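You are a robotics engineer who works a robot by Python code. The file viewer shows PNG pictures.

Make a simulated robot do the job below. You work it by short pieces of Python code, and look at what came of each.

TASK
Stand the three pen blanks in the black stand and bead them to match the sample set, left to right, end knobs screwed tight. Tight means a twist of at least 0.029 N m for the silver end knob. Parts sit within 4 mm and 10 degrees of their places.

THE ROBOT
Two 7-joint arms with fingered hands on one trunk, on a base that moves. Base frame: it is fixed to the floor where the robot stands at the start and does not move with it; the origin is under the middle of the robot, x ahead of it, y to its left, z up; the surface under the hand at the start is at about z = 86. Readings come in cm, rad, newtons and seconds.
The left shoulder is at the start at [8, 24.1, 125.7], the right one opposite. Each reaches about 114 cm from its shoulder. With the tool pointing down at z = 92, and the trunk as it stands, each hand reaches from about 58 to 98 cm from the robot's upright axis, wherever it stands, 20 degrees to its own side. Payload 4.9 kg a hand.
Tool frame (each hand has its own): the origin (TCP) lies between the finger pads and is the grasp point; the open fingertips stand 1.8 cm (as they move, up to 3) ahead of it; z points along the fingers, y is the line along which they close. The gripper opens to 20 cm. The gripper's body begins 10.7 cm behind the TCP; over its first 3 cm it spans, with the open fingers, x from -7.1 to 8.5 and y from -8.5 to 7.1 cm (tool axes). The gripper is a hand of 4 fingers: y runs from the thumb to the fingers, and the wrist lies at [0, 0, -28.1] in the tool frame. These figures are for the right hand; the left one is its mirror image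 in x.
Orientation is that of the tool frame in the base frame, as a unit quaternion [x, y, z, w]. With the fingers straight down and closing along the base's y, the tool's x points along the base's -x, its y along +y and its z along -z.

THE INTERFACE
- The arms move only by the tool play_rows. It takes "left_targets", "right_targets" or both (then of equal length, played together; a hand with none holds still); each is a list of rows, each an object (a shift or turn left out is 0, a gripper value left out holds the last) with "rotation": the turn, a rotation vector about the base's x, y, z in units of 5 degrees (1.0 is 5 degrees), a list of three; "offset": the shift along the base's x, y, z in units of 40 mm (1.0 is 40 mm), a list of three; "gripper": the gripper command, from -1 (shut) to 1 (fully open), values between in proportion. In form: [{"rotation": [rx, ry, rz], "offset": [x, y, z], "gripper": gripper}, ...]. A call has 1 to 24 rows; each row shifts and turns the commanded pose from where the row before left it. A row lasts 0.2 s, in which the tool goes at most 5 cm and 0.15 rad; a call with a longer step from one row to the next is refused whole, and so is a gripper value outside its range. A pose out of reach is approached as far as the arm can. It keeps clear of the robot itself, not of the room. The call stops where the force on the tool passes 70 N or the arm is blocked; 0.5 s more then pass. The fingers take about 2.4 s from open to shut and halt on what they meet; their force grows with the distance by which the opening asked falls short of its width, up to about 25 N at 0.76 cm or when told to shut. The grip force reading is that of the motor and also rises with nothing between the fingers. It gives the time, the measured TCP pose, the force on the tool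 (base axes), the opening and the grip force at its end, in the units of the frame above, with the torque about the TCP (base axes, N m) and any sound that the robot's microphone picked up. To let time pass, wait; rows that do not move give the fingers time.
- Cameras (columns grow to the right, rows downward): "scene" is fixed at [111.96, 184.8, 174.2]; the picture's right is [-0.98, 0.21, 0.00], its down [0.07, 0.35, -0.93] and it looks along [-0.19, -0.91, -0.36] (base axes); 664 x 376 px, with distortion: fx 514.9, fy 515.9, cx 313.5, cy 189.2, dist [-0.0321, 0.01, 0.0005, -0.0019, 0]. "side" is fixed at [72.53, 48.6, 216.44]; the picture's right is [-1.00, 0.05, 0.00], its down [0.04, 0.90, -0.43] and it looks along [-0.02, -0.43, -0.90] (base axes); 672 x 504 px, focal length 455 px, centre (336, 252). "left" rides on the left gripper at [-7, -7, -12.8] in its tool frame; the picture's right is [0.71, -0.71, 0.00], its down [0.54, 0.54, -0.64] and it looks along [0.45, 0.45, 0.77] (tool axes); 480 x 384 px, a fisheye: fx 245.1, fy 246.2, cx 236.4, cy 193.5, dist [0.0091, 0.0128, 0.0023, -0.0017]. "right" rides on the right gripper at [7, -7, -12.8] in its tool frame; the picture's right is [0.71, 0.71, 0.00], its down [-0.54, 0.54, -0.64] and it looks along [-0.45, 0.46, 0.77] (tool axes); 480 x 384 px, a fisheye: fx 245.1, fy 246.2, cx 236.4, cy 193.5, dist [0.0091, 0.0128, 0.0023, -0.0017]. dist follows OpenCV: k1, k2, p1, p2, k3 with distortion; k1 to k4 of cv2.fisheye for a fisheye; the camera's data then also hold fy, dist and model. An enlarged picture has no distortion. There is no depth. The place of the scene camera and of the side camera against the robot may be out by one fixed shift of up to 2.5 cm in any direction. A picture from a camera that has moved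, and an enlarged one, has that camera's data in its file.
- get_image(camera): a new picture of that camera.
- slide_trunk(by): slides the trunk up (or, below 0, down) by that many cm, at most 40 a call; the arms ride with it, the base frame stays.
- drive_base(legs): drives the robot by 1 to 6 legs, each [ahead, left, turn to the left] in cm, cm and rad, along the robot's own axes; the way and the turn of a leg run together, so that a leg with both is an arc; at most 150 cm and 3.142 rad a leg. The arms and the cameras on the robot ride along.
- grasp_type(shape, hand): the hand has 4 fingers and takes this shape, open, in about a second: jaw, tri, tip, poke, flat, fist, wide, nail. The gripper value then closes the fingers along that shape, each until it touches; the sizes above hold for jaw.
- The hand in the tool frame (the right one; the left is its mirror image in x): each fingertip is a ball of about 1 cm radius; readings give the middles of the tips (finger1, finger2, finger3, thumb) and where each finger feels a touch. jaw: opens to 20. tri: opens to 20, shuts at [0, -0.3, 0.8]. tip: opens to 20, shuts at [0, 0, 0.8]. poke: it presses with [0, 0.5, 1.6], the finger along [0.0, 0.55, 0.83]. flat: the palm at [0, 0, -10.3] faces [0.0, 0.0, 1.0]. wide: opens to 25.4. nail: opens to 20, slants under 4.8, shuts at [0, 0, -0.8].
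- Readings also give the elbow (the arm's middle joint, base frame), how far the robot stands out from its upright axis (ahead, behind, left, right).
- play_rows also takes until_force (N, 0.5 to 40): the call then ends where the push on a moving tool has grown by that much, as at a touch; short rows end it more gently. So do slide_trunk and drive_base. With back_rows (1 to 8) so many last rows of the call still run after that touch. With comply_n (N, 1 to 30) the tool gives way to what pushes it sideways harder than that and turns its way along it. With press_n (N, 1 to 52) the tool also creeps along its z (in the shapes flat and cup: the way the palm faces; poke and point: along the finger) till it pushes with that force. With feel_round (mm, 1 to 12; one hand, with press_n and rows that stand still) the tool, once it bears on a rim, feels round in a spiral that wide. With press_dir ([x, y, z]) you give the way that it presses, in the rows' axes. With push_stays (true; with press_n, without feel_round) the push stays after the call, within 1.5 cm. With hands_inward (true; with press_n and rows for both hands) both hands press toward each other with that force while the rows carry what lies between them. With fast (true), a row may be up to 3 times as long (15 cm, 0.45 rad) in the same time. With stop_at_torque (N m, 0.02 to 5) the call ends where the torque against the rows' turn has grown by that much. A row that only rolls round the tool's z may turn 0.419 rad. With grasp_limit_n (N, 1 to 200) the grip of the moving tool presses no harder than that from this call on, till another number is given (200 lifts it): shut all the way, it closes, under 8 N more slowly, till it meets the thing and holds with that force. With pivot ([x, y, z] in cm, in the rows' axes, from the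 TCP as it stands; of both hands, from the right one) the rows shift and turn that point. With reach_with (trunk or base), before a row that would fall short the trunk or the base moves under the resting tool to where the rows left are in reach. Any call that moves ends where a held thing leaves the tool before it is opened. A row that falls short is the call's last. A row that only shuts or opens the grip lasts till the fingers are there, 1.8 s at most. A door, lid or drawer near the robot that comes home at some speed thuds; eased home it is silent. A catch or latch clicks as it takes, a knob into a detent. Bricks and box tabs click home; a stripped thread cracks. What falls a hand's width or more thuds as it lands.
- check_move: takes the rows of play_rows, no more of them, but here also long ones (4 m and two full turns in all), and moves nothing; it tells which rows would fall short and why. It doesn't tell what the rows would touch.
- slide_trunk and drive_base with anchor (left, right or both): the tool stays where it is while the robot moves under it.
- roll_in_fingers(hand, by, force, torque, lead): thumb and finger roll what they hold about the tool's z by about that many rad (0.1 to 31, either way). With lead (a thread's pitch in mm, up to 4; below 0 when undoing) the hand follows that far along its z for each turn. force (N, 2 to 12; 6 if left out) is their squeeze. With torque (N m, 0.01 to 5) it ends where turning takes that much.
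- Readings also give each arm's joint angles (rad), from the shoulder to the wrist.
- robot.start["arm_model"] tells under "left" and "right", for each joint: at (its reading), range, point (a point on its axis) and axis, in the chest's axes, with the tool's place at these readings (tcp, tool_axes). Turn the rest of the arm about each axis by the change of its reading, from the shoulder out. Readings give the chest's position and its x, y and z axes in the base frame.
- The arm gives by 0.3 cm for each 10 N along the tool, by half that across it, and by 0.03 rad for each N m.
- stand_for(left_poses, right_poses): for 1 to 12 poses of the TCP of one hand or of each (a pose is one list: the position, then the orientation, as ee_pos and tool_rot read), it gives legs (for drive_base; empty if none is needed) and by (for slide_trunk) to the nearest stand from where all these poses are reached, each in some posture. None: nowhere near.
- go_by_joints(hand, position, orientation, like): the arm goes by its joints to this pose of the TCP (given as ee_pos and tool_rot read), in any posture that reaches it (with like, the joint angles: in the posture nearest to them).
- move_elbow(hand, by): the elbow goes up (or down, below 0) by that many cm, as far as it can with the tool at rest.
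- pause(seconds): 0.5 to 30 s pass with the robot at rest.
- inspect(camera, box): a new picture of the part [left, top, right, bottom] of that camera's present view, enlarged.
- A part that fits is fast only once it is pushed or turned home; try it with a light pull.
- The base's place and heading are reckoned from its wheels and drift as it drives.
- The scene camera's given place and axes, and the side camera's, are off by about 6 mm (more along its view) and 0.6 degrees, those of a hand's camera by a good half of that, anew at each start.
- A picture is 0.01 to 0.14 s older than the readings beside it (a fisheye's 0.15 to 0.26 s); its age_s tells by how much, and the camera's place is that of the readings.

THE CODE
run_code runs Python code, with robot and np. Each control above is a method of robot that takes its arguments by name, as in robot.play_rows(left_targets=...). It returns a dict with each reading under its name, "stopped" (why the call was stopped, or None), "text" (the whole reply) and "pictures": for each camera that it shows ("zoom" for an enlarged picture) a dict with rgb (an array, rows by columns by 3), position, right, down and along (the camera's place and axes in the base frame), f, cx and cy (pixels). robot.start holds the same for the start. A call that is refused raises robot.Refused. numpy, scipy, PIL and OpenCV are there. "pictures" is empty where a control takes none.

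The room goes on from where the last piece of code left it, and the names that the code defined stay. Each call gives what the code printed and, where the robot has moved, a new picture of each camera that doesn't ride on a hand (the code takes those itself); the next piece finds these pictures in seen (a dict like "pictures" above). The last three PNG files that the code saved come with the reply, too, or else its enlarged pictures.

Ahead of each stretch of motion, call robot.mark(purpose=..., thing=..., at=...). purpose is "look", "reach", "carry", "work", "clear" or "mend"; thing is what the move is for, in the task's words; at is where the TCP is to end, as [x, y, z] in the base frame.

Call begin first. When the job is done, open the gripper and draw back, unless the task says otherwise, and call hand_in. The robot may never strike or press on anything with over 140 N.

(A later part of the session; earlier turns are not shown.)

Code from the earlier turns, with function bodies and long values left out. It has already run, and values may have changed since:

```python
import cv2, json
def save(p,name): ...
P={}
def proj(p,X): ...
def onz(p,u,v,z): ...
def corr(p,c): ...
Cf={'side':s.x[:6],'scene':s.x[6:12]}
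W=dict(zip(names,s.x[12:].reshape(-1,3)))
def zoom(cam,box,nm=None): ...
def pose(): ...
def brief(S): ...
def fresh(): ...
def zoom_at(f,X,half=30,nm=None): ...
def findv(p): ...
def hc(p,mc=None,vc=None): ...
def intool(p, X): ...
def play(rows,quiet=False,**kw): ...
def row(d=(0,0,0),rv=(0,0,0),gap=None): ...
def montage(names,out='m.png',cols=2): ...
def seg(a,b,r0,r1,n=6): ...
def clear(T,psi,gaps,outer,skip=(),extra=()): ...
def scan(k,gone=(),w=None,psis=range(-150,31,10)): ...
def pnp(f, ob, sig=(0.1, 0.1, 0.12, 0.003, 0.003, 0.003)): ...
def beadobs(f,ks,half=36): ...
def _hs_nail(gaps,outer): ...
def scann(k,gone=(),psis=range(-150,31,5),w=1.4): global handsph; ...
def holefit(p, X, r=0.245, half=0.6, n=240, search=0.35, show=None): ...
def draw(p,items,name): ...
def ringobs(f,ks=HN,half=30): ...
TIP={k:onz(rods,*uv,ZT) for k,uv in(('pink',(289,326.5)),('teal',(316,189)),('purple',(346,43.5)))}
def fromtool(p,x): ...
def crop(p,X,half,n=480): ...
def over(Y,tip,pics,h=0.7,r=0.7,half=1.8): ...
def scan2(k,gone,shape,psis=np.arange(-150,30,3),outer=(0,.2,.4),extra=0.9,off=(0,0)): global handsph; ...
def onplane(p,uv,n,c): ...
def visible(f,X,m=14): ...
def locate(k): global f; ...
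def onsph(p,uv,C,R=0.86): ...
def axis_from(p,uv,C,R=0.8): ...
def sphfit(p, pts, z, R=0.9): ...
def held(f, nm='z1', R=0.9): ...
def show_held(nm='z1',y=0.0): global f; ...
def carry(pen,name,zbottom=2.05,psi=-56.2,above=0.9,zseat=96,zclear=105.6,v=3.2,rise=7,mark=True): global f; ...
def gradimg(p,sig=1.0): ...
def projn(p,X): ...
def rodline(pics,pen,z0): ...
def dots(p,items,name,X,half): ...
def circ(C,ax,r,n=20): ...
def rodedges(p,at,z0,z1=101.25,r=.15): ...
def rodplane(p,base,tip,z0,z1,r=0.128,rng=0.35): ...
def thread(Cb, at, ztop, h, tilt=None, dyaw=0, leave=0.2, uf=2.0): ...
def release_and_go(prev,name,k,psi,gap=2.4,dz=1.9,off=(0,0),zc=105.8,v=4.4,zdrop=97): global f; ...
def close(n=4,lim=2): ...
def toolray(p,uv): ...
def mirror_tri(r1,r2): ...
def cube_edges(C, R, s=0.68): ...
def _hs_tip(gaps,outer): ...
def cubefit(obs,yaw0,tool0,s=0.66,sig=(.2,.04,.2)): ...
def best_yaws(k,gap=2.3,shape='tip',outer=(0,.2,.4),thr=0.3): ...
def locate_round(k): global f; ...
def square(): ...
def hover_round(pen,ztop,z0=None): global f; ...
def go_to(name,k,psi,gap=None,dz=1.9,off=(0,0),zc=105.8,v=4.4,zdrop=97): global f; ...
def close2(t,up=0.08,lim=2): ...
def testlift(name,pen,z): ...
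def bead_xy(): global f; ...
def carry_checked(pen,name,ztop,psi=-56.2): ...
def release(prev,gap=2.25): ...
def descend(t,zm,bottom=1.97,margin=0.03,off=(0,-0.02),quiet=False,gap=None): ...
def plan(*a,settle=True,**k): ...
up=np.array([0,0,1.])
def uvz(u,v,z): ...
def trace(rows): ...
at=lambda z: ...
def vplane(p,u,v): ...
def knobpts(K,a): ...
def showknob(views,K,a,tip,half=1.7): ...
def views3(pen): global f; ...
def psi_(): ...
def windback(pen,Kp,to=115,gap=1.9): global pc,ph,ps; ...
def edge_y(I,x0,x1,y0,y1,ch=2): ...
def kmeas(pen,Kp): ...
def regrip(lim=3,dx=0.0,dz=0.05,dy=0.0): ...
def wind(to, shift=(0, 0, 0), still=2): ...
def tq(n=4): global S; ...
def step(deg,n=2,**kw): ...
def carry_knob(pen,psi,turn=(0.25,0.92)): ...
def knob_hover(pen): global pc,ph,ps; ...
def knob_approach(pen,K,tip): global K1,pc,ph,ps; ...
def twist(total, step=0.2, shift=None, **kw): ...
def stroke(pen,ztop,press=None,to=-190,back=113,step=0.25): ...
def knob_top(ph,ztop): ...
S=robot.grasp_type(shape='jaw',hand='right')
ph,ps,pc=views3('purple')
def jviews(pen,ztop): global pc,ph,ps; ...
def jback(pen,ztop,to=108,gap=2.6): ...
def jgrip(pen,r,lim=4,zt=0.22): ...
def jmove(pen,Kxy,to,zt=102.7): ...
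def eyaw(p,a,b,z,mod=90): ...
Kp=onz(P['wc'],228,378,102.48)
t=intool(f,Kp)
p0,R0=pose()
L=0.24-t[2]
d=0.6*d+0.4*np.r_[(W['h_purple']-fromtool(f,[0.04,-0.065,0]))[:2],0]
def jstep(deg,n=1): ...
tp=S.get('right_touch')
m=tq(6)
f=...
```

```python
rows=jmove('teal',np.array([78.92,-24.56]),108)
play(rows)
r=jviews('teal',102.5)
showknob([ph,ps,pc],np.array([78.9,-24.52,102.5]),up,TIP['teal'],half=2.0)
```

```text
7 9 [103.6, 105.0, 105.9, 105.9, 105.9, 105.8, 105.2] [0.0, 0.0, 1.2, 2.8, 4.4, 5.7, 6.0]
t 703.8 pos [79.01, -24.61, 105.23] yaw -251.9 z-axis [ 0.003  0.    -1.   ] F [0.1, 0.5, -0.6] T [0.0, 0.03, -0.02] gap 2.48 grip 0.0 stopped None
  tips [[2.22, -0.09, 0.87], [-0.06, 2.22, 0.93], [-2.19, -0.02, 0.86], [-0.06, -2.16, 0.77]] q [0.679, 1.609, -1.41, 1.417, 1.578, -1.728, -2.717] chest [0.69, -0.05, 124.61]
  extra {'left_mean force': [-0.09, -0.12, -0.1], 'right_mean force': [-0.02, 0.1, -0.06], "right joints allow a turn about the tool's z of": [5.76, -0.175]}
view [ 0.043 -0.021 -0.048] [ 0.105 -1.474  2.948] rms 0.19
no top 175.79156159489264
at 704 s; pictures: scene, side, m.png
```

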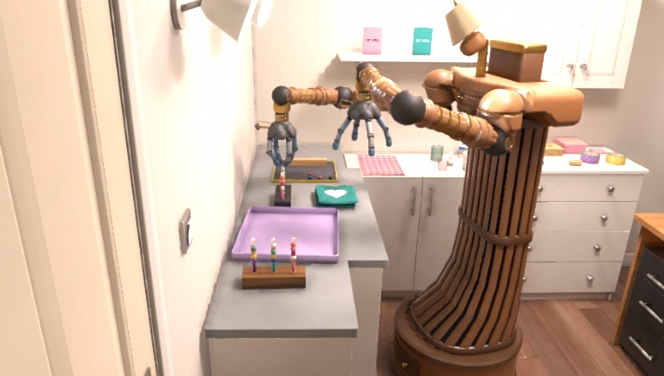

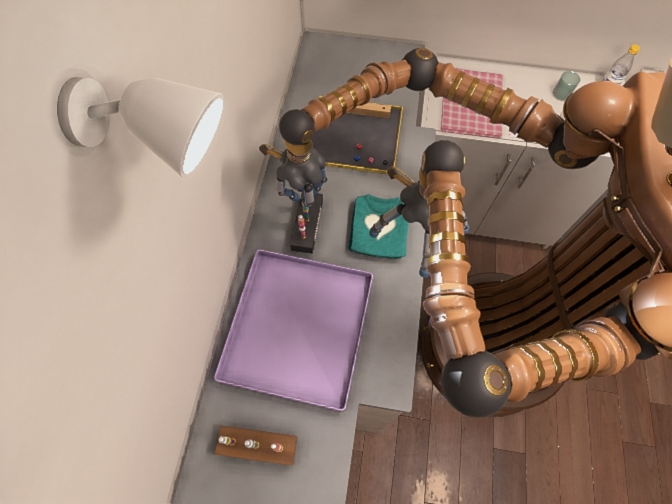

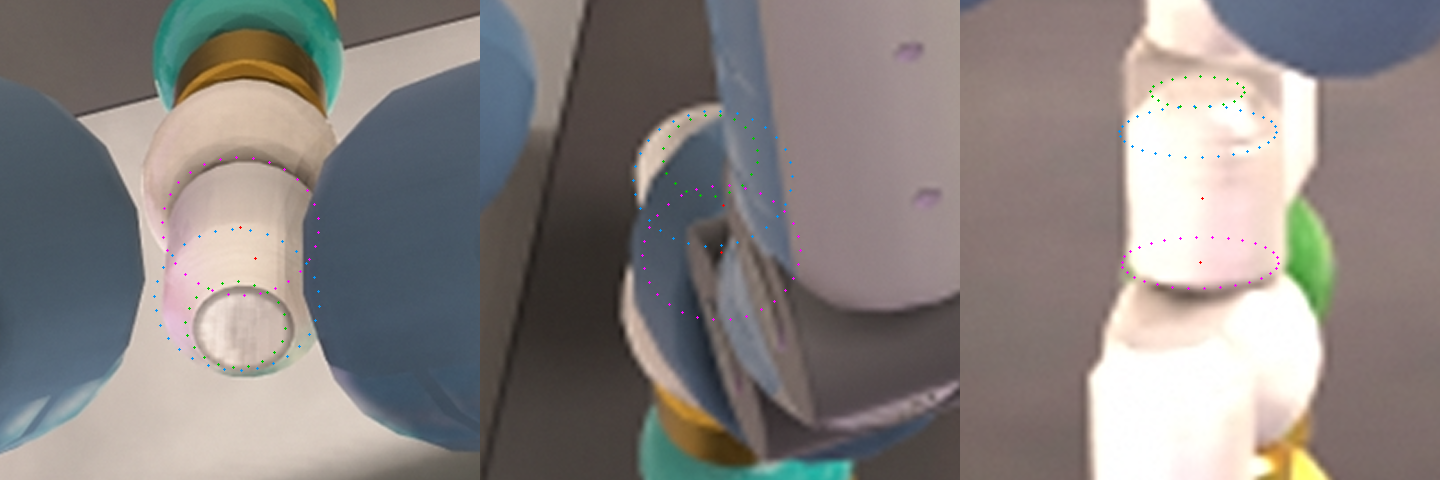

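```python
def jdown(pen,K,zt=0.14):
    t=intool(f,K);print(K,t);p0,R0=pose();d=R0.apply([t[0]-0.04,t[1]+0.065,0]);d[2]=0;L=t[2]-zt
    play([row(d+[0,0,-0.4])]+[row([0,0,-(L-0.7)/4])]*4+[row([0,0,-0.2]),row([0,0,-0.1])],until_force=2,quiet=True)
    if S['stopped'] or S.get('right_touch'):brief(S);return False
    c=W['h_'+pen]-K;c[2]=0
    robot.mark(purpose='work',thing='silver end knob',at=[float(W['h_'+pen][0]),float(W['h_'+pen][1]),S['right_ee_pos'][2]])
    play([dict(row(c*0.4),gripper=-1)]+[dict(row([0,0,0.001]),gripper=-1)]*2+[dict(row(c*0.5),gripper=-1)],grasp_limit_n=8,quiet=True)
    tp=S.get('right_touch');print('grip',S['right_grasp_force'],S['right_ee_pos'],S['right_contact_force'],tp)
    return bool(tp and all(tp))
def tighten(deg=30,n=3,lim=-192,goal=0.042):
    while psi_()-deg>lim-5:
        v=jstep(deg,n)
        if S['stopped']:return None
        if v>=0.03:
            m=tq(2)
            if m>=0.035:
                m=(3*m+5*tq(4))/8;print('torque %.3f'%m)
                if m>=goal:return m
                deg,n=10,1
            elif m>=0.022:deg,n=15,2
    return None
K=onz(P['k0'],243,328,102.5)
if jdown('teal',K):m=tighten()
```

```text
[ 78.853 -24.558 102.5  ] [ 0.048 -0.007  2.746]
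grip 7.6 [78.9, -24.58, 102.6] [0.0, 0.8, -0.4] [[0.57, 0.06, 0.81], [-0.08, 0.65, 0.81], [-0.66, -0.14, 0.87], [0.04, -0.63, 0.92]]
t 708.2 psi 78.0 Tz 0.03 grip 8.0 gap 0.73 skew -0.14 defl -0.01 F [0.3, -0.4, 0.9]  
Tz [0.03, 0.0, 0.0] mean 0.010 t 709.0
t 710.1 psi 48.1 Tz 0.02 grip 8.2 gap 0.73 skew -0.13 defl -0.01 F [0.2, 0.0, -0.1]  
t 711.1 psi 18.2 Tz 0.04 grip 8.0 gap 0.73 skew -0.05 defl -0.01 F [0.3, -0.6, 0.0]  
Tz [0.04, 0.02, 0.0] mean 0.020 t 711.9
t 713.0 psi -12.1 Tz -0.03 grip 7.9 gap 0.73 skew -0.04 defl -0.00 F [-0.7, 0.2, 0.5]  
t 714.0 psi -42.2 Tz 0.02 grip 7.9 gap 0.73 skew -0.07 defl -0.00 F [0.8, -0.9, -0.9]  
t 715.3 psi -72.2 Tz -0.02 grip 8.1 gap 0.73 skew -0.06 defl -0.00 F [-0.2, -0.1, -0.3]  
t 716.4 psi -102.3 Tz 0.02 grip 7.9 gap 0.72 skew -0.02 defl 0.01 F [0.5, -0.1, 0.3]  
t 717.5 psi -131.9 Tz 0.00 grip 8.3 gap 0.72 skew -0.05 defl 0.00 F [0.7, -0.7, 0.6]  
t 718.4 psi -162.2 Tz 0.01 grip 7.7 gap 0.72 skew -0.01 defl 0.04 F [-0.6, -0.6, 0.7]  
t 719.5 psi -192.3 Tz 0.01 grip 7.6 gap 0.72 skew -0.04 defl 0.03 F [0.3, -0.6, -0.1]
at 720 s; pictures: scene, side
```

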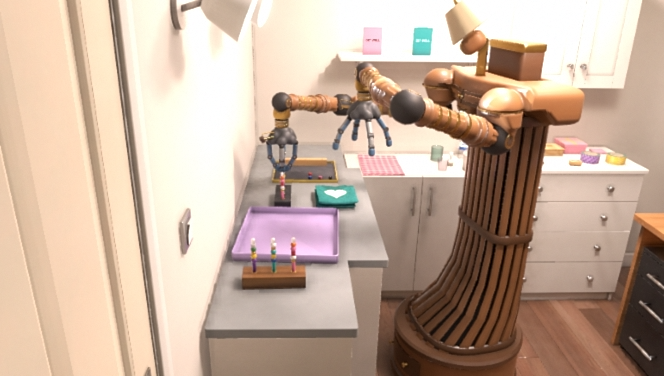

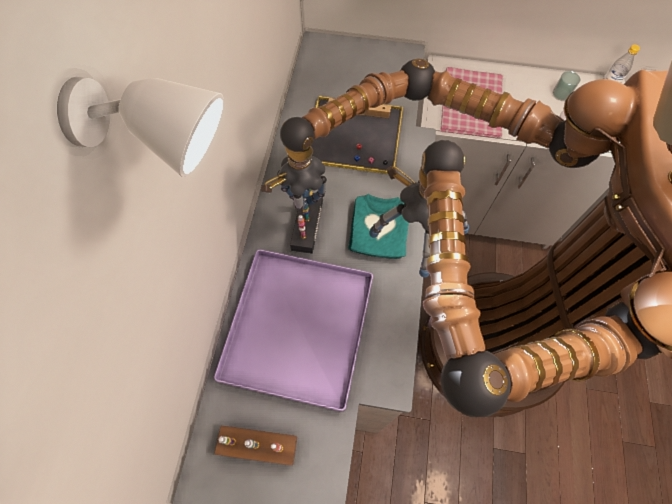

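```python
play([row(gap=2.5)],quiet=True)
twist(-np.radians(40-psi_()),0.40)
play([row()],quiet=True)
f=fresh();pnp(f,ringobs(f));X=np.r_[78.86,-24.5,101.0];P['q']=crop(hc(zoom_at(f,X,34)),X,1.9);save(P['q'],'q.png')
play([dict(row([0,0,-0.03]),gripper=-1)]+[dict(row([0,0,0.001]),gripper=-1)]*3,grasp_limit_n=8,quiet=True)
tp=S.get('right_touch');print('grip',S['right_grasp_force'],S['right_ee_pos'],S['right_contact_force'],tp)
if tp and all(tp):m=tighten()
```

```text
t 723.4 psi -191.8 -> 40.0 pos [78.91, -24.48, 102.59] z-axis [-0.002 -0.001 -1.   ] F [0.3, -0.4, -0.2] T [-0.02, 0.06, 0.0] gap 2.55 grip 0.1 
  touch None 
  stopped: None []
skip h_pink 0.928 0.018 0.31666666666666665
view [ 0.069  0.05  -0.134] [ 0.108 -1.347  1.843] rms 0.45
grip 8.0 [79.07, -24.59, 102.6] [-0.1, 0.7, 0.0] [[0.6, 0.03, 0.93], [-0.12, 0.58, 0.81], [-0.58, -0.11, 0.86], [0.08, -0.64, 0.8]]
t 726.9 psi 9.9 Tz 0.06 grip 8.2 gap 0.80 skew -0.07 defl 0.05 F [-0.7, -0.3, 0.5]  
Tz [0.06, 0.07, 0.03] mean 0.053 t 727.8
Tz [0.03, 0.02, 0.06, 0.0, 0.0] mean 0.022 t 729.1
torque 0.034
t 730.0 psi -0.1 Tz 0.06 grip 7.8 gap 0.82 skew -0.09 defl 0.03 F [0.9, -0.9, 0.6]  
Tz [0.06, 0.04, 0.07] mean 0.057 t 730.6
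Tz [0.07, 0.05, 0.04, 0.08, 0.09] mean 0.066 t 731.8
torque 0.062
at 732 s; pictures: scene, side, q.png
```

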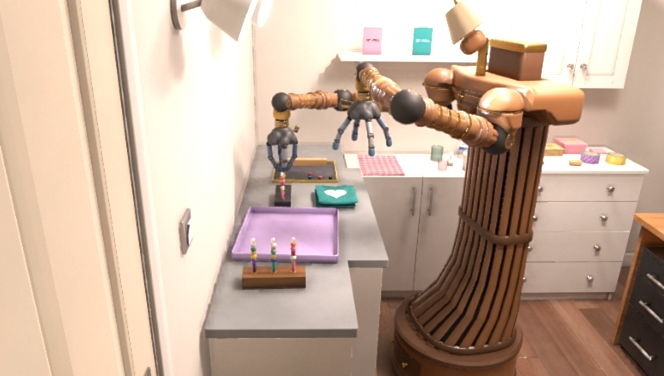

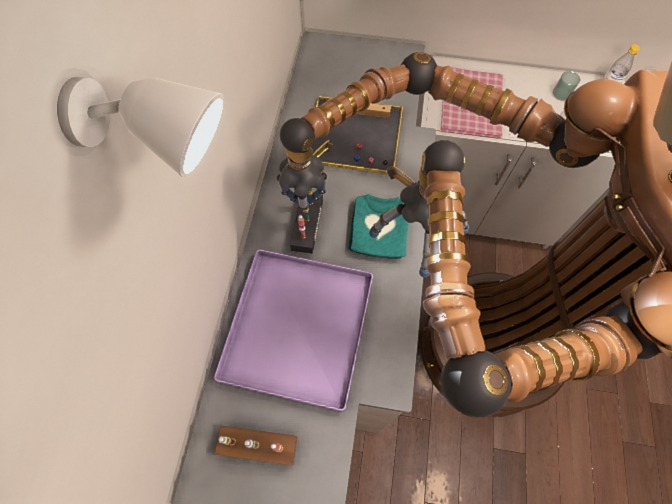

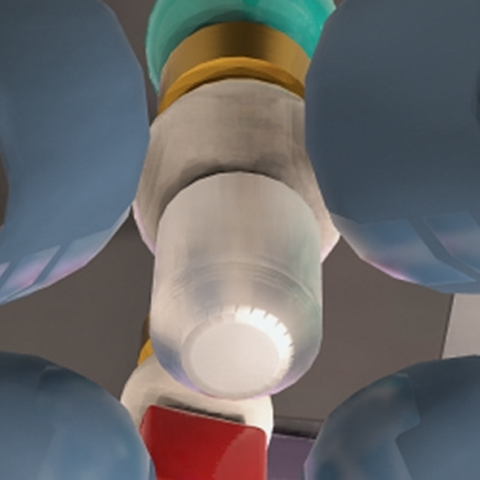

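```python
p0,R0=pose();robot.mark(purpose='clear',thing='silver end knob',at=[float(p0[0]),float(p0[1]),105.9])
play([row(gap=1.7),row(gap=2.6)],quiet=True)
rows=jmove('pink',np.array([80.3,-18.55]),40)
play(rows)
ph,ps,pc=views3('pink')
showknob([ph,ps,pc],np.array([80.25,-18.5,102.48]),up,TIP['pink'],half=2.0)
```

```text
7 0 [103.5, 104.9, 105.9, 105.9, 105.9, 105.8, 105.2] [0.0, 0.0, 1.1, 2.8, 4.4, 5.7, 6.1]
t 735.2 pos [80.38, -18.54, 105.29] yaw 39.9 z-axis [-0.003 -0.01  -1.   ] F [-0.3, 0.4, 0.2] T [0.01, 0.0, 0.0] gap 2.66 grip 0.1 stopped None
  tips [[2.26, -0.14, 0.87], [0.01, 2.25, 0.84], [-2.39, -0.07, 0.76], [-0.1, -2.27, 0.81]] q [0.557, 1.609, -1.419, 1.342, 1.566, -1.731, -1.478] chest [0.66, -0.03, 125.02]
  extra {'left_mean force': [-0.15, -0.2, -0.27], 'right_mean force': [0.36, 0.65, -0.44], "right joints allow a turn about the tool's z of": [4.538, -1.396]}
skip h_purple 0.919 0.002 0.44166666666666665
view [ 0.107 -0.018 -0.2  ] [-1.726 -2.335  0.744] rms 0.47
at 735 s; pictures: scene, side, m.png
```

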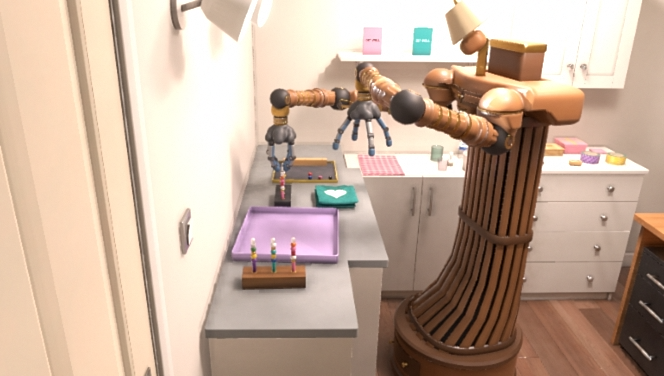

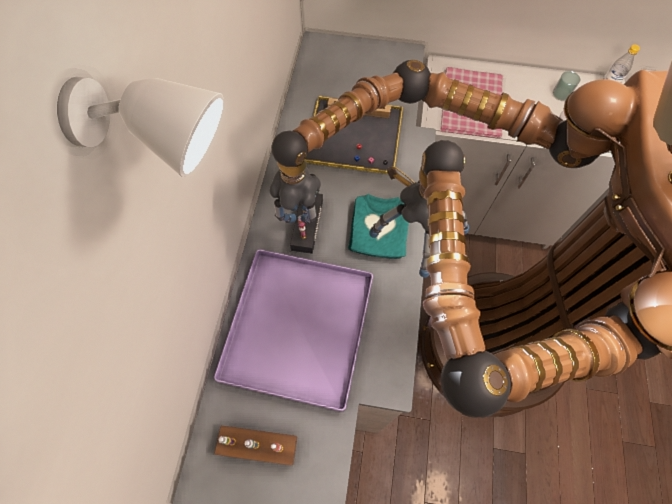

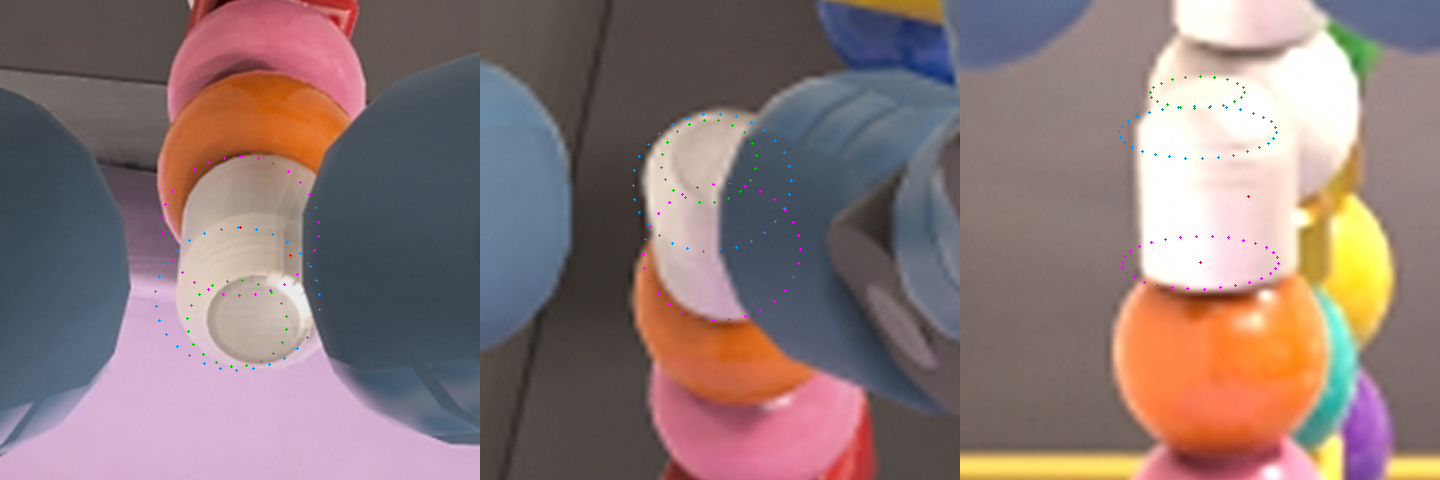

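```python
import inspect as _i
print(pose(), psi_())
K=onz(P['k0'],257,320,102.48); print(K)
from PIL import Image
Image.fromarray(P['k0']['rgb']).resize((960,768)).save('k0.png')
```

```text
(array([ 80.38, -18.54, 105.29]), Rotation.from_matrix(array([[-0.767, -0.641, -0.003],
                            [-0.641,  0.767, -0.01 ],
                            [ 0.008, -0.005, -1.   ]]))) 39.879408390457996
[ 80.092 -18.523 102.48 ]
at 735 s; pictures: k0.png
```

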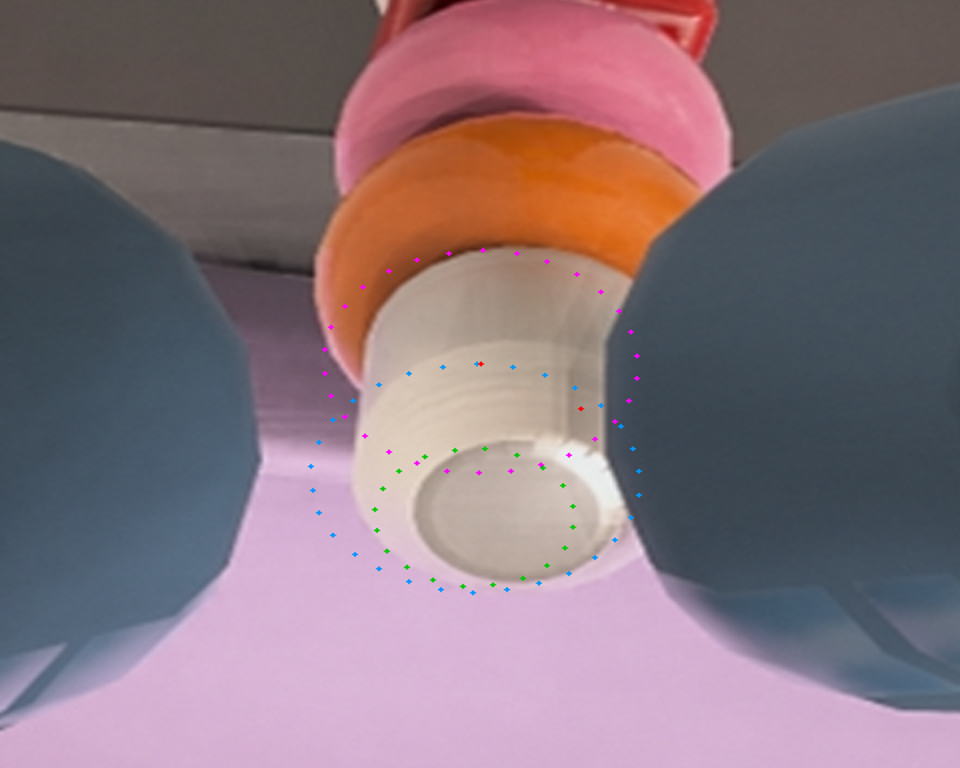

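```python
print(P['k0']['rgb'].shape)
K=onz(P['k0'],255,320,102.48)
robot.mark(purpose='reach',thing='silver end knob',at=[float(K[0]),float(K[1]),102.65])
if jdown('pink',K):
    t0=tq(2)
    m=tighten(deg=10,n=1)
    print(m)
```

```text
(480, 480, 3)
[ 80.108 -18.524 102.48 ] [0.206 0.069 2.856]
grip 8.0 [80.16, -18.58, 102.73] [-0.6, 0.1, 0.7] [[0.49, 0.12, 0.9], [-0.04, 0.61, 0.82], [-0.65, -0.07, 0.8], [0.05, -0.67, 0.82]]
Tz [0.0, 0.02, 0.01] mean 0.010 t 739.7
t 740.3 psi 29.9 Tz 0.04 grip 8.0 gap 0.75 skew -0.11 defl 0.00 F [-0.2, 0.2, 0.5]  
Tz [0.04, 0.04, 0.03] mean 0.037 t 740.9
Tz [0.03, 0.03, -0.02, 0.04, 0.06] mean 0.028 t 742.5
torque 0.031
t 743.1 psi 19.7 Tz 0.05 grip 8.1 gap 0.74 skew -0.14 defl 0.01 F [-1.0, 0.4, 0.7]  
Tz [0.05, 0.02, 0.0] mean 0.023 t 743.7
t 744.5 psi 4.7 Tz 0.08 grip 7.8 gap 0.75 skew -0.09 defl 0.01 F [-0.6, 0.4, 0.0]  
Tz [0.08, 0.08, 0.03] mean 0.063 t 745.0
Tz [0.03, 0.02, 0.02, 0.0, -0.01] mean 0.012 t 746.2
torque 0.031
t 746.9 psi -5.2 Tz 0.03 grip 7.8 gap 0.75 skew -0.14 defl 0.03 F [-0.4, -0.9, 0.7]  
Tz [0.03, 0.07, 0.04] mean 0.047 t 747.5
Tz [0.04, 0.03, 0.01, 0.03, 0.01] mean 0.024 t 748.8
torque 0.033
t 749.4 psi -15.2 Tz 0.05 grip 8.3 gap 0.75 skew -0.11 defl -0.01 F [-0.4, -0.8, 0.0]  
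Tz [0.05, 0.01, 0.05] mean 0.037 t 749.9
Tz [0.05, 0.02, 0.06, 0.03, 0.02] mean 0.036 t 751.2
torque 0.036
t 751.8 psi -25.1 Tz 0.08 grip 7.6 gap 0.74 skew -0.10 defl -0.03 F [-0.7, -0.8, -0.8]  
Tz [0.08, 0.05, 0.05] mean 0.060 t 752.6
Tz [0.05, 0.04, 0.06, 0.07, 0.03] mean 0.050 t 753.8
torque 0.054
0.05375
at 754 s; pictures: scene, side
```

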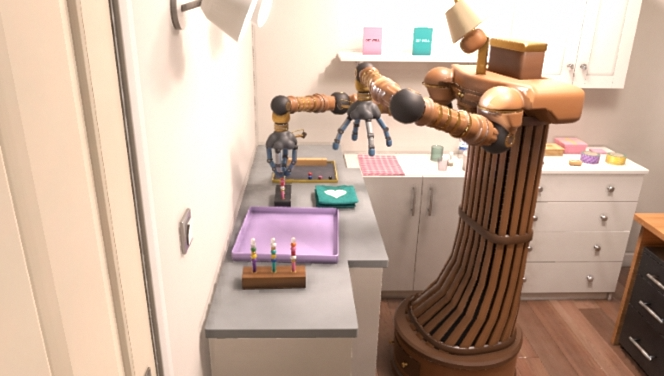

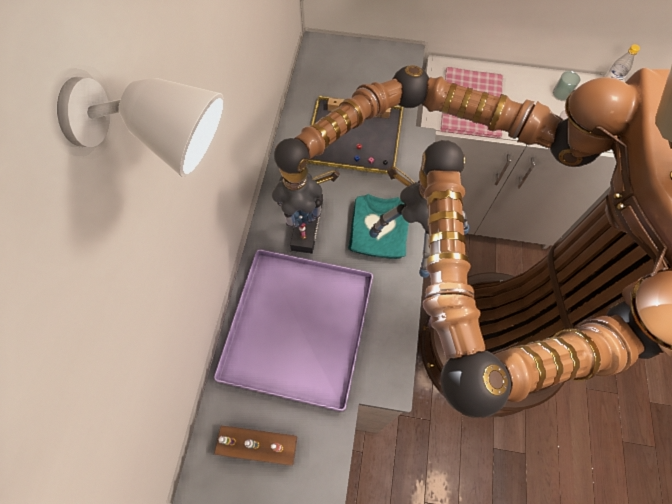

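```python
m=tq(8)
f=fresh()
Image.fromarray(f['rgb']).resize((960,768)).save('hand.png')
```

```text
Tz [0.03, 0.05, 0.06, 0.03, 0.02, 0.07, 0.02, -0.01, 0.05] mean 0.036 t 756.2
at 756 s; pictures: scene, side, hand.png
```

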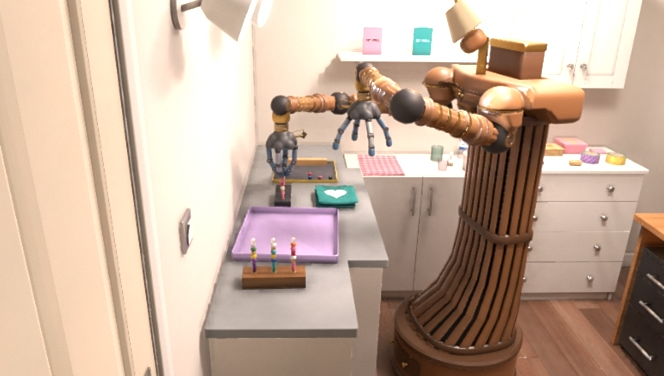

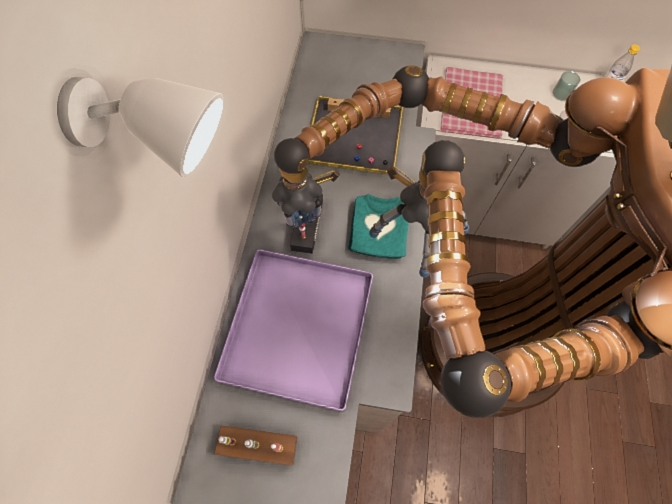

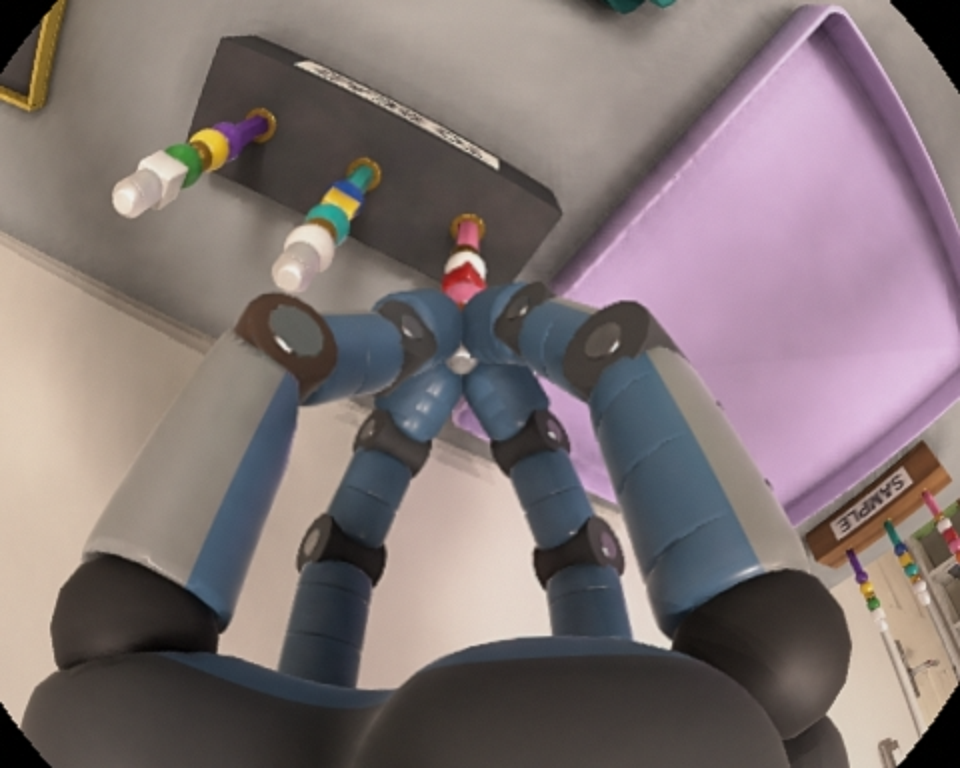

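```python
pnp(f,ringobs(f))
z1=zoom_at(f,np.r_[W['h_pink'][:2],96.5],half=25,nm='r1')
Image.fromarray(np.asarray(z1['rgb']).astype(np.uint8)).resize((960,960),Image.BICUBIC).save('r1.png')
u,v=proj(corr(seen['side'],Cf['side']),np.r_[W['h_pink'][:2],96.5]);ps=corr(zoom('side',[u-12,v-12,u+12,v+12]),Cf['side'])
u,v=proj(corr(seen['scene'],Cf['scene']),np.r_[W['h_pink'][:2],96.5]);pc=corr(zoom('scene',[u-12,v-12,u+12,v+12]),Cf['scene'])
P['a']=crop(ps,np.r_[W['h_pink'][:2],97],2.5);P['b']=crop(pc,np.r_[W['h_pink'][:2],97],2.5)
montage(['a','b'],'m.png')
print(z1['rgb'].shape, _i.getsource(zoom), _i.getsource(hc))
```

```text
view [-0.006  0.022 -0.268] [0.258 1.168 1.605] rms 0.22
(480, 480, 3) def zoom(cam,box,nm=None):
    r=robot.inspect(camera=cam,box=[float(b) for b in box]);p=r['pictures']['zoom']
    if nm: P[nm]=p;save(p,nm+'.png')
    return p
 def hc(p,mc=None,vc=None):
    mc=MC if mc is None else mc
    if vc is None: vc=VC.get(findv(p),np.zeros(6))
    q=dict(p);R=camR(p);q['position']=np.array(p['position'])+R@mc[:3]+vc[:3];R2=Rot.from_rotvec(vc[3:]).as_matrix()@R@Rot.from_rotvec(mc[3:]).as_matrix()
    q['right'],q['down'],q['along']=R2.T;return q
at 756 s; pictures: r1.png, m.png
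```

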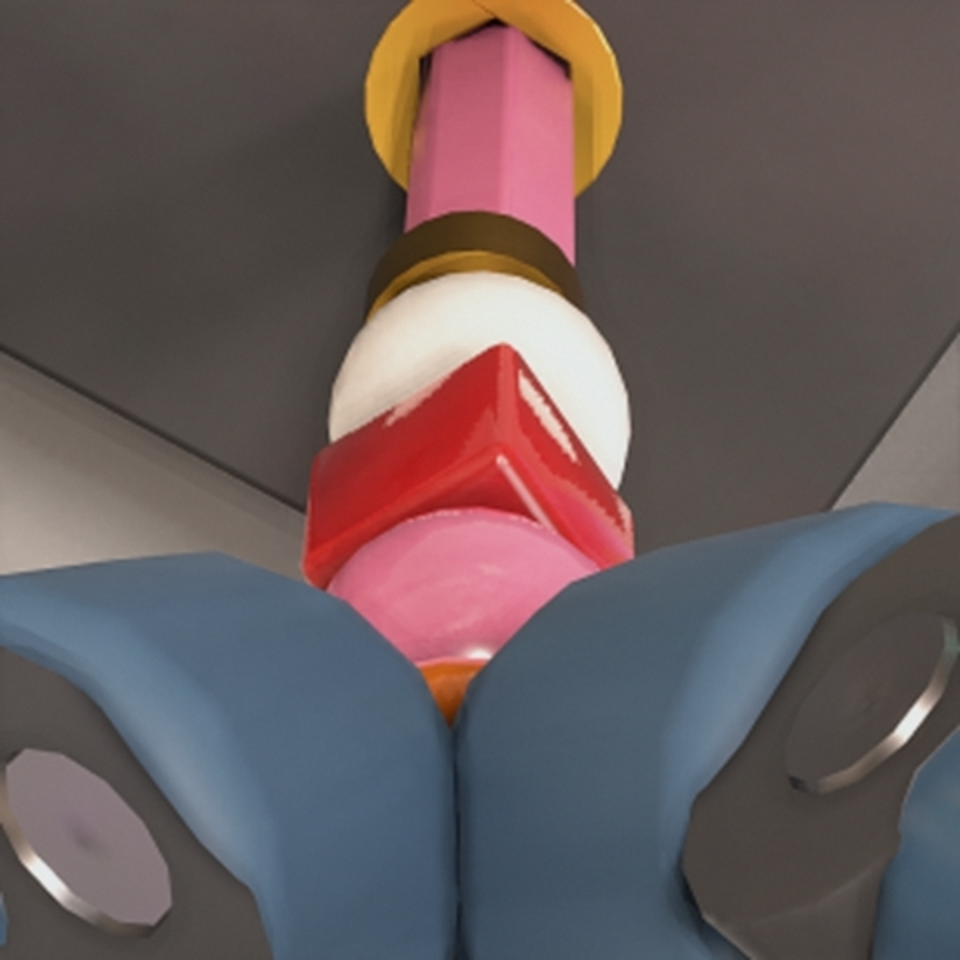

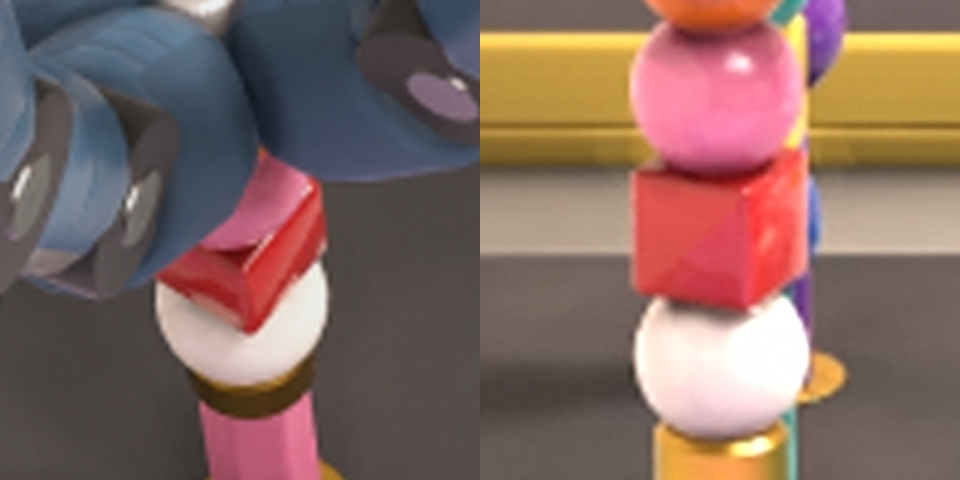

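```python
q=hc(z1)
print(eyaw(q,(490/2,350/2),(322/2,450/2),96.42), eyaw(q,(517/2,352/2),(628/2,505/2),96.42))
print(eyaw(P['a'],(250,332),(326,250),96.42), eyaw(P['a'],(248,332),(163,283),96.42))
s1=zoom('side',[210,425,260,463],'s1'); s2=zoom('side',[245,425,295,463],'s2'); s3=zoom('scene',[245,232,305,277],'s3')
```

```text
(np.float64(-26.1), np.float64(1.15)) (np.float64(-24.4), np.float64(1.15))
(np.float64(-29.1), np.float64(1.23)) (np.float64(-23.6), np.float64(1.07))
at 756 s; pictures: s1.png, s2.png, s3.png
```

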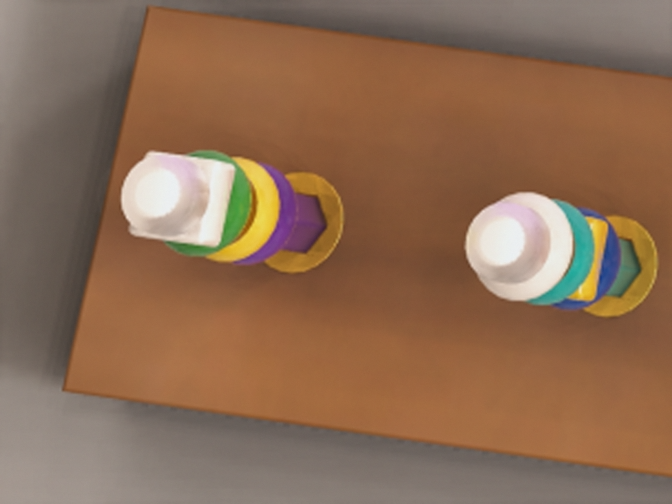

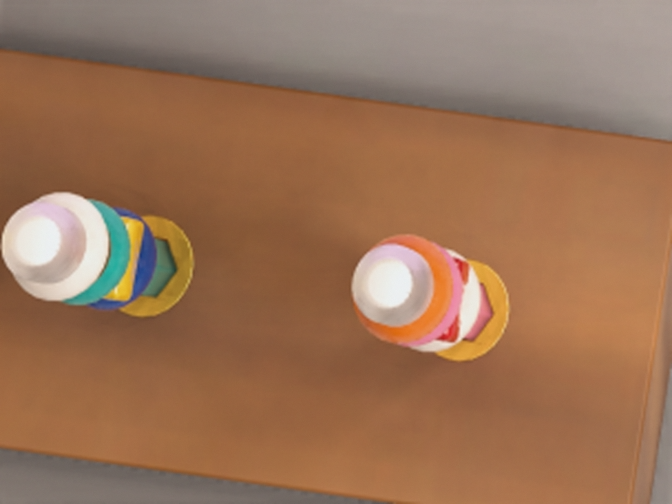

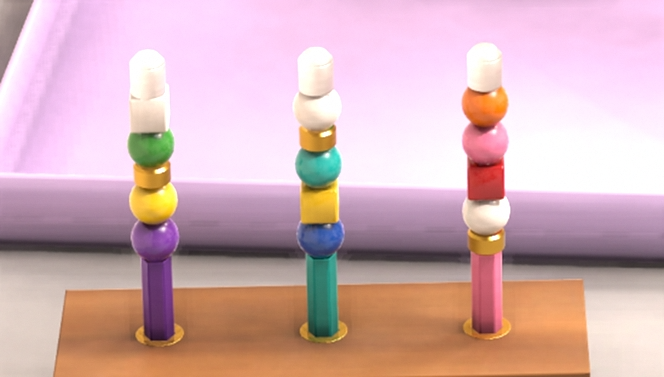

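```python
robot.mark(purpose='work',thing='silver end knob',at=list(S['right_ee_pos']))
jstep(8,1); m=tq(9)
f=fresh();pnp(f,ringobs(f))
z1=zoom_at(f,np.r_[W['h_pink'][:2],96.5],half=25,nm='r1')
Image.fromarray(np.asarray(z1['rgb']).astype(np.uint8)).resize((960,960),Image.BICUBIC).save('r1.png')
```

```text
t 756.8 psi -32.8 Tz 0.03 grip 7.7 gap 0.80 skew -0.08 defl -0.01 F [-1.2, 0.2, 0.1]  
Tz [0.03, 0.06, 0.02, 0.07, 0.06, 0.06, 0.04, 0.04, 0.07, 0.03] mean 0.048 t 760.9
view [ 0.151  0.073 -0.19 ] [ 1.817 -1.976  2.76 ] rms 0.2
at 761 s; pictures: scene, side, r1.png
```

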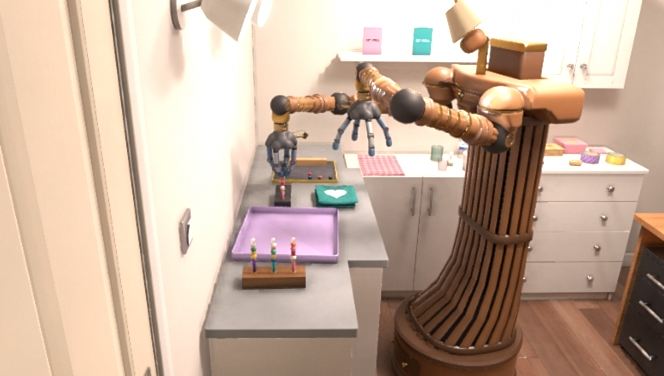

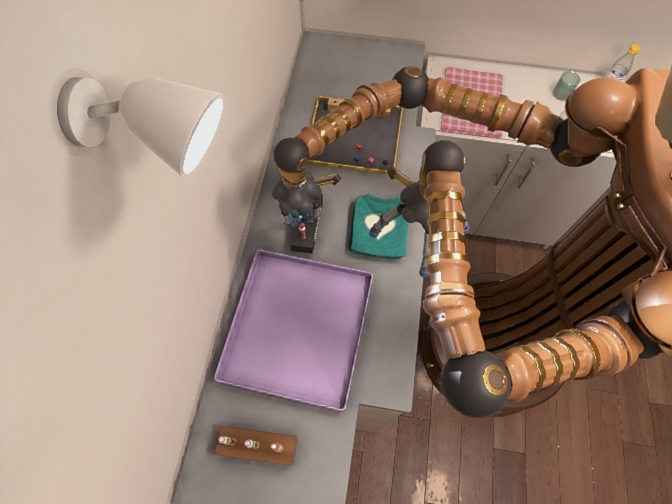

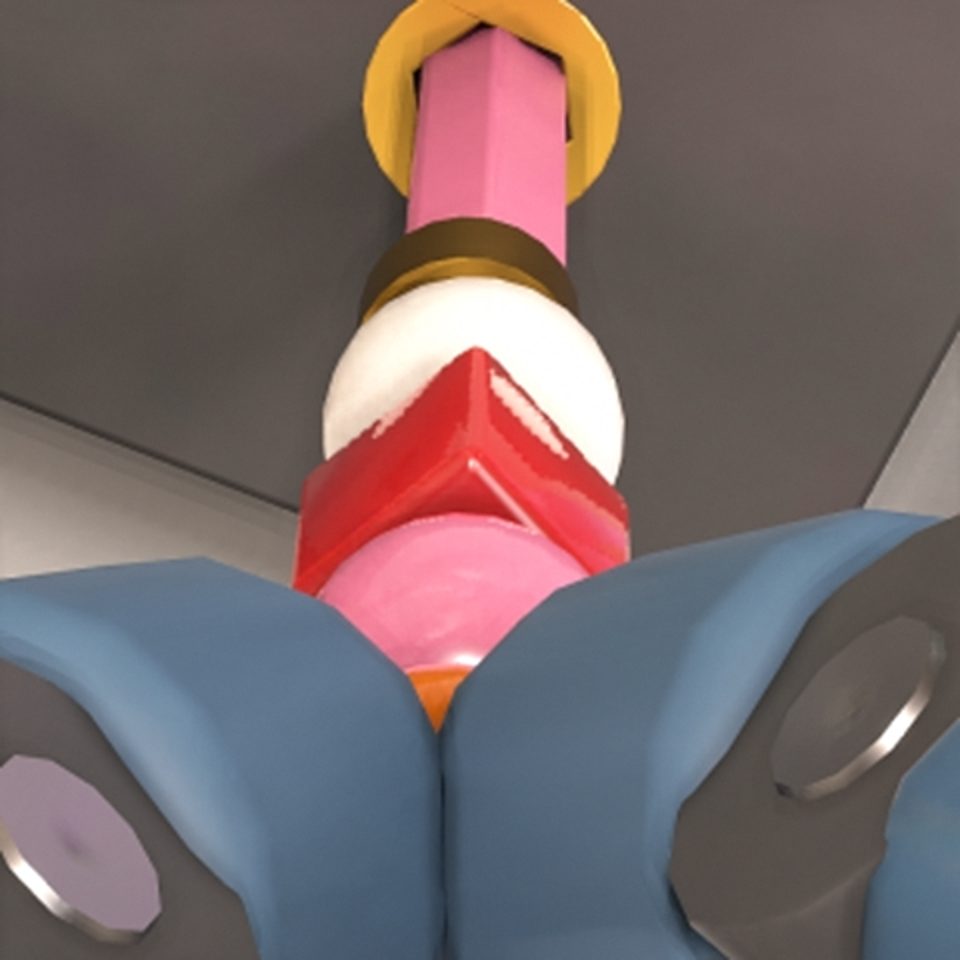

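```python
print(S['right_touch'],S['right_fingertips'],S['right_finger_gap'])
play([dict(row(),gripper=-1)],grasp_limit_n=11,quiet=True)
print(S['right_touch'],S['right_fingertips'],S['right_finger_gap'],S['right_grasp_force'])
jstep(6,1); m=tq(9)
print(S['right_touch'],S['right_fingertips'],S['right_finger_gap'],S['right_grasp_force'])
```

```text
[[0.57, 0.1, 0.81], [-0.08, 0.58, 0.86], [-0.67, -0.14, 0.83], [0.08, -0.6, 0.83]] [[1.28, 0.08, 0.86], [0.02, 1.21, 0.8], [-1.39, -0.03, 0.79], [0.01, -1.33, 0.81]] 0.79
[[0.58, 0.08, 0.77], [-0.1, 0.55, 0.75], [-0.68, -0.11, 0.8], [0.13, -0.67, 0.77]] [[1.28, 0.08, 0.86], [0.02, 1.21, 0.8], [-1.39, -0.03, 0.79], [0.01, -1.33, 0.81]] 0.79 11.3
t 762.3 psi -39.2 Tz 0.07 grip 10.8 gap 0.75 skew -0.13 defl -0.03 F [-1.0, 1.6, -0.3]  
Tz [0.07, 0.02, 0.08, 0.06, 0.08, 0.06, 0.06, 0.05, 0.04, 0.05] mean 0.057 t 768.7
[[0.56, 0.14, 0.81], [-0.07, 0.63, 0.81], [-0.72, -0.13, 0.79], [0.03, -0.63, 0.79]] [[1.28, 0.08, 0.86], [0.02, 1.21, 0.8], [-1.39, -0.03, 0.79], [0.01, -1.33, 0.81]] 0.82 10.6
at 769 s; pictures: scene, side
```

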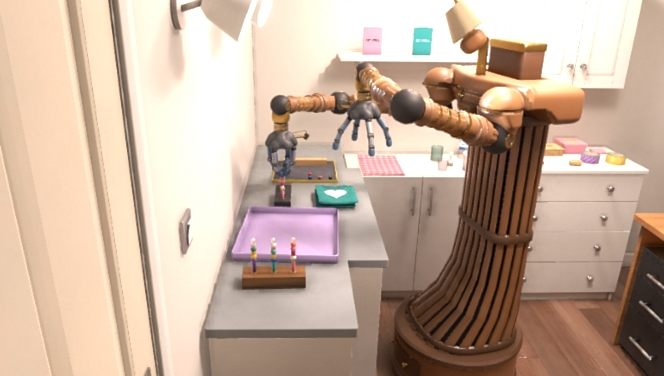

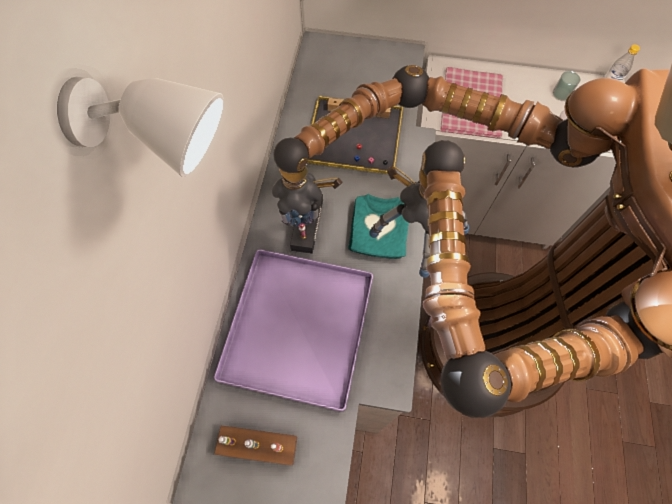

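```python
pc=corr(zoom('scene',[257,130,309,200]),Cf['scene'])
ps=corr(zoom('side',[268,190,338,250]),Cf['side'])
def ann(p,pts,nm):
    im=np.ascontiguousarray(np.asarray(p['rgb']).astype(np.uint8))
    for X,c in pts:
        u,v=proj(p,X);cv2.circle(im,(int(round(u)),int(round(v))),2,c,-1)
    Image.fromarray(im).resize((im.shape[1]*2,im.shape[0]*2),Image.BICUBIC).save(nm)
p0,R0=pose()
pts=[]
for d in ([1,0,0],[-1,0,0],[0,1,0],[0,-1,0]):
    for r in (2,4,6):
        for z in (0,-2,-4,-6):
            pts.append((p0+R0.apply(np.array(d)*r+[0,0,z]),{(1,0,0):(255,0,0),(-1,0,0):(0,255,0),(0,1,0):(255,255,0),(0,-1,0):(0,255,255)}[tuple(d)]))
ann(pc,pts,'a.png');ann(ps,pts,'b.png')
print(R0.as_matrix())
```

```text
[[-0.777  0.629 -0.009]
 [ 0.629  0.777 -0.001]
 [ 0.006 -0.006 -1.   ]]
at 769 s; pictures: a.png, b.png
```

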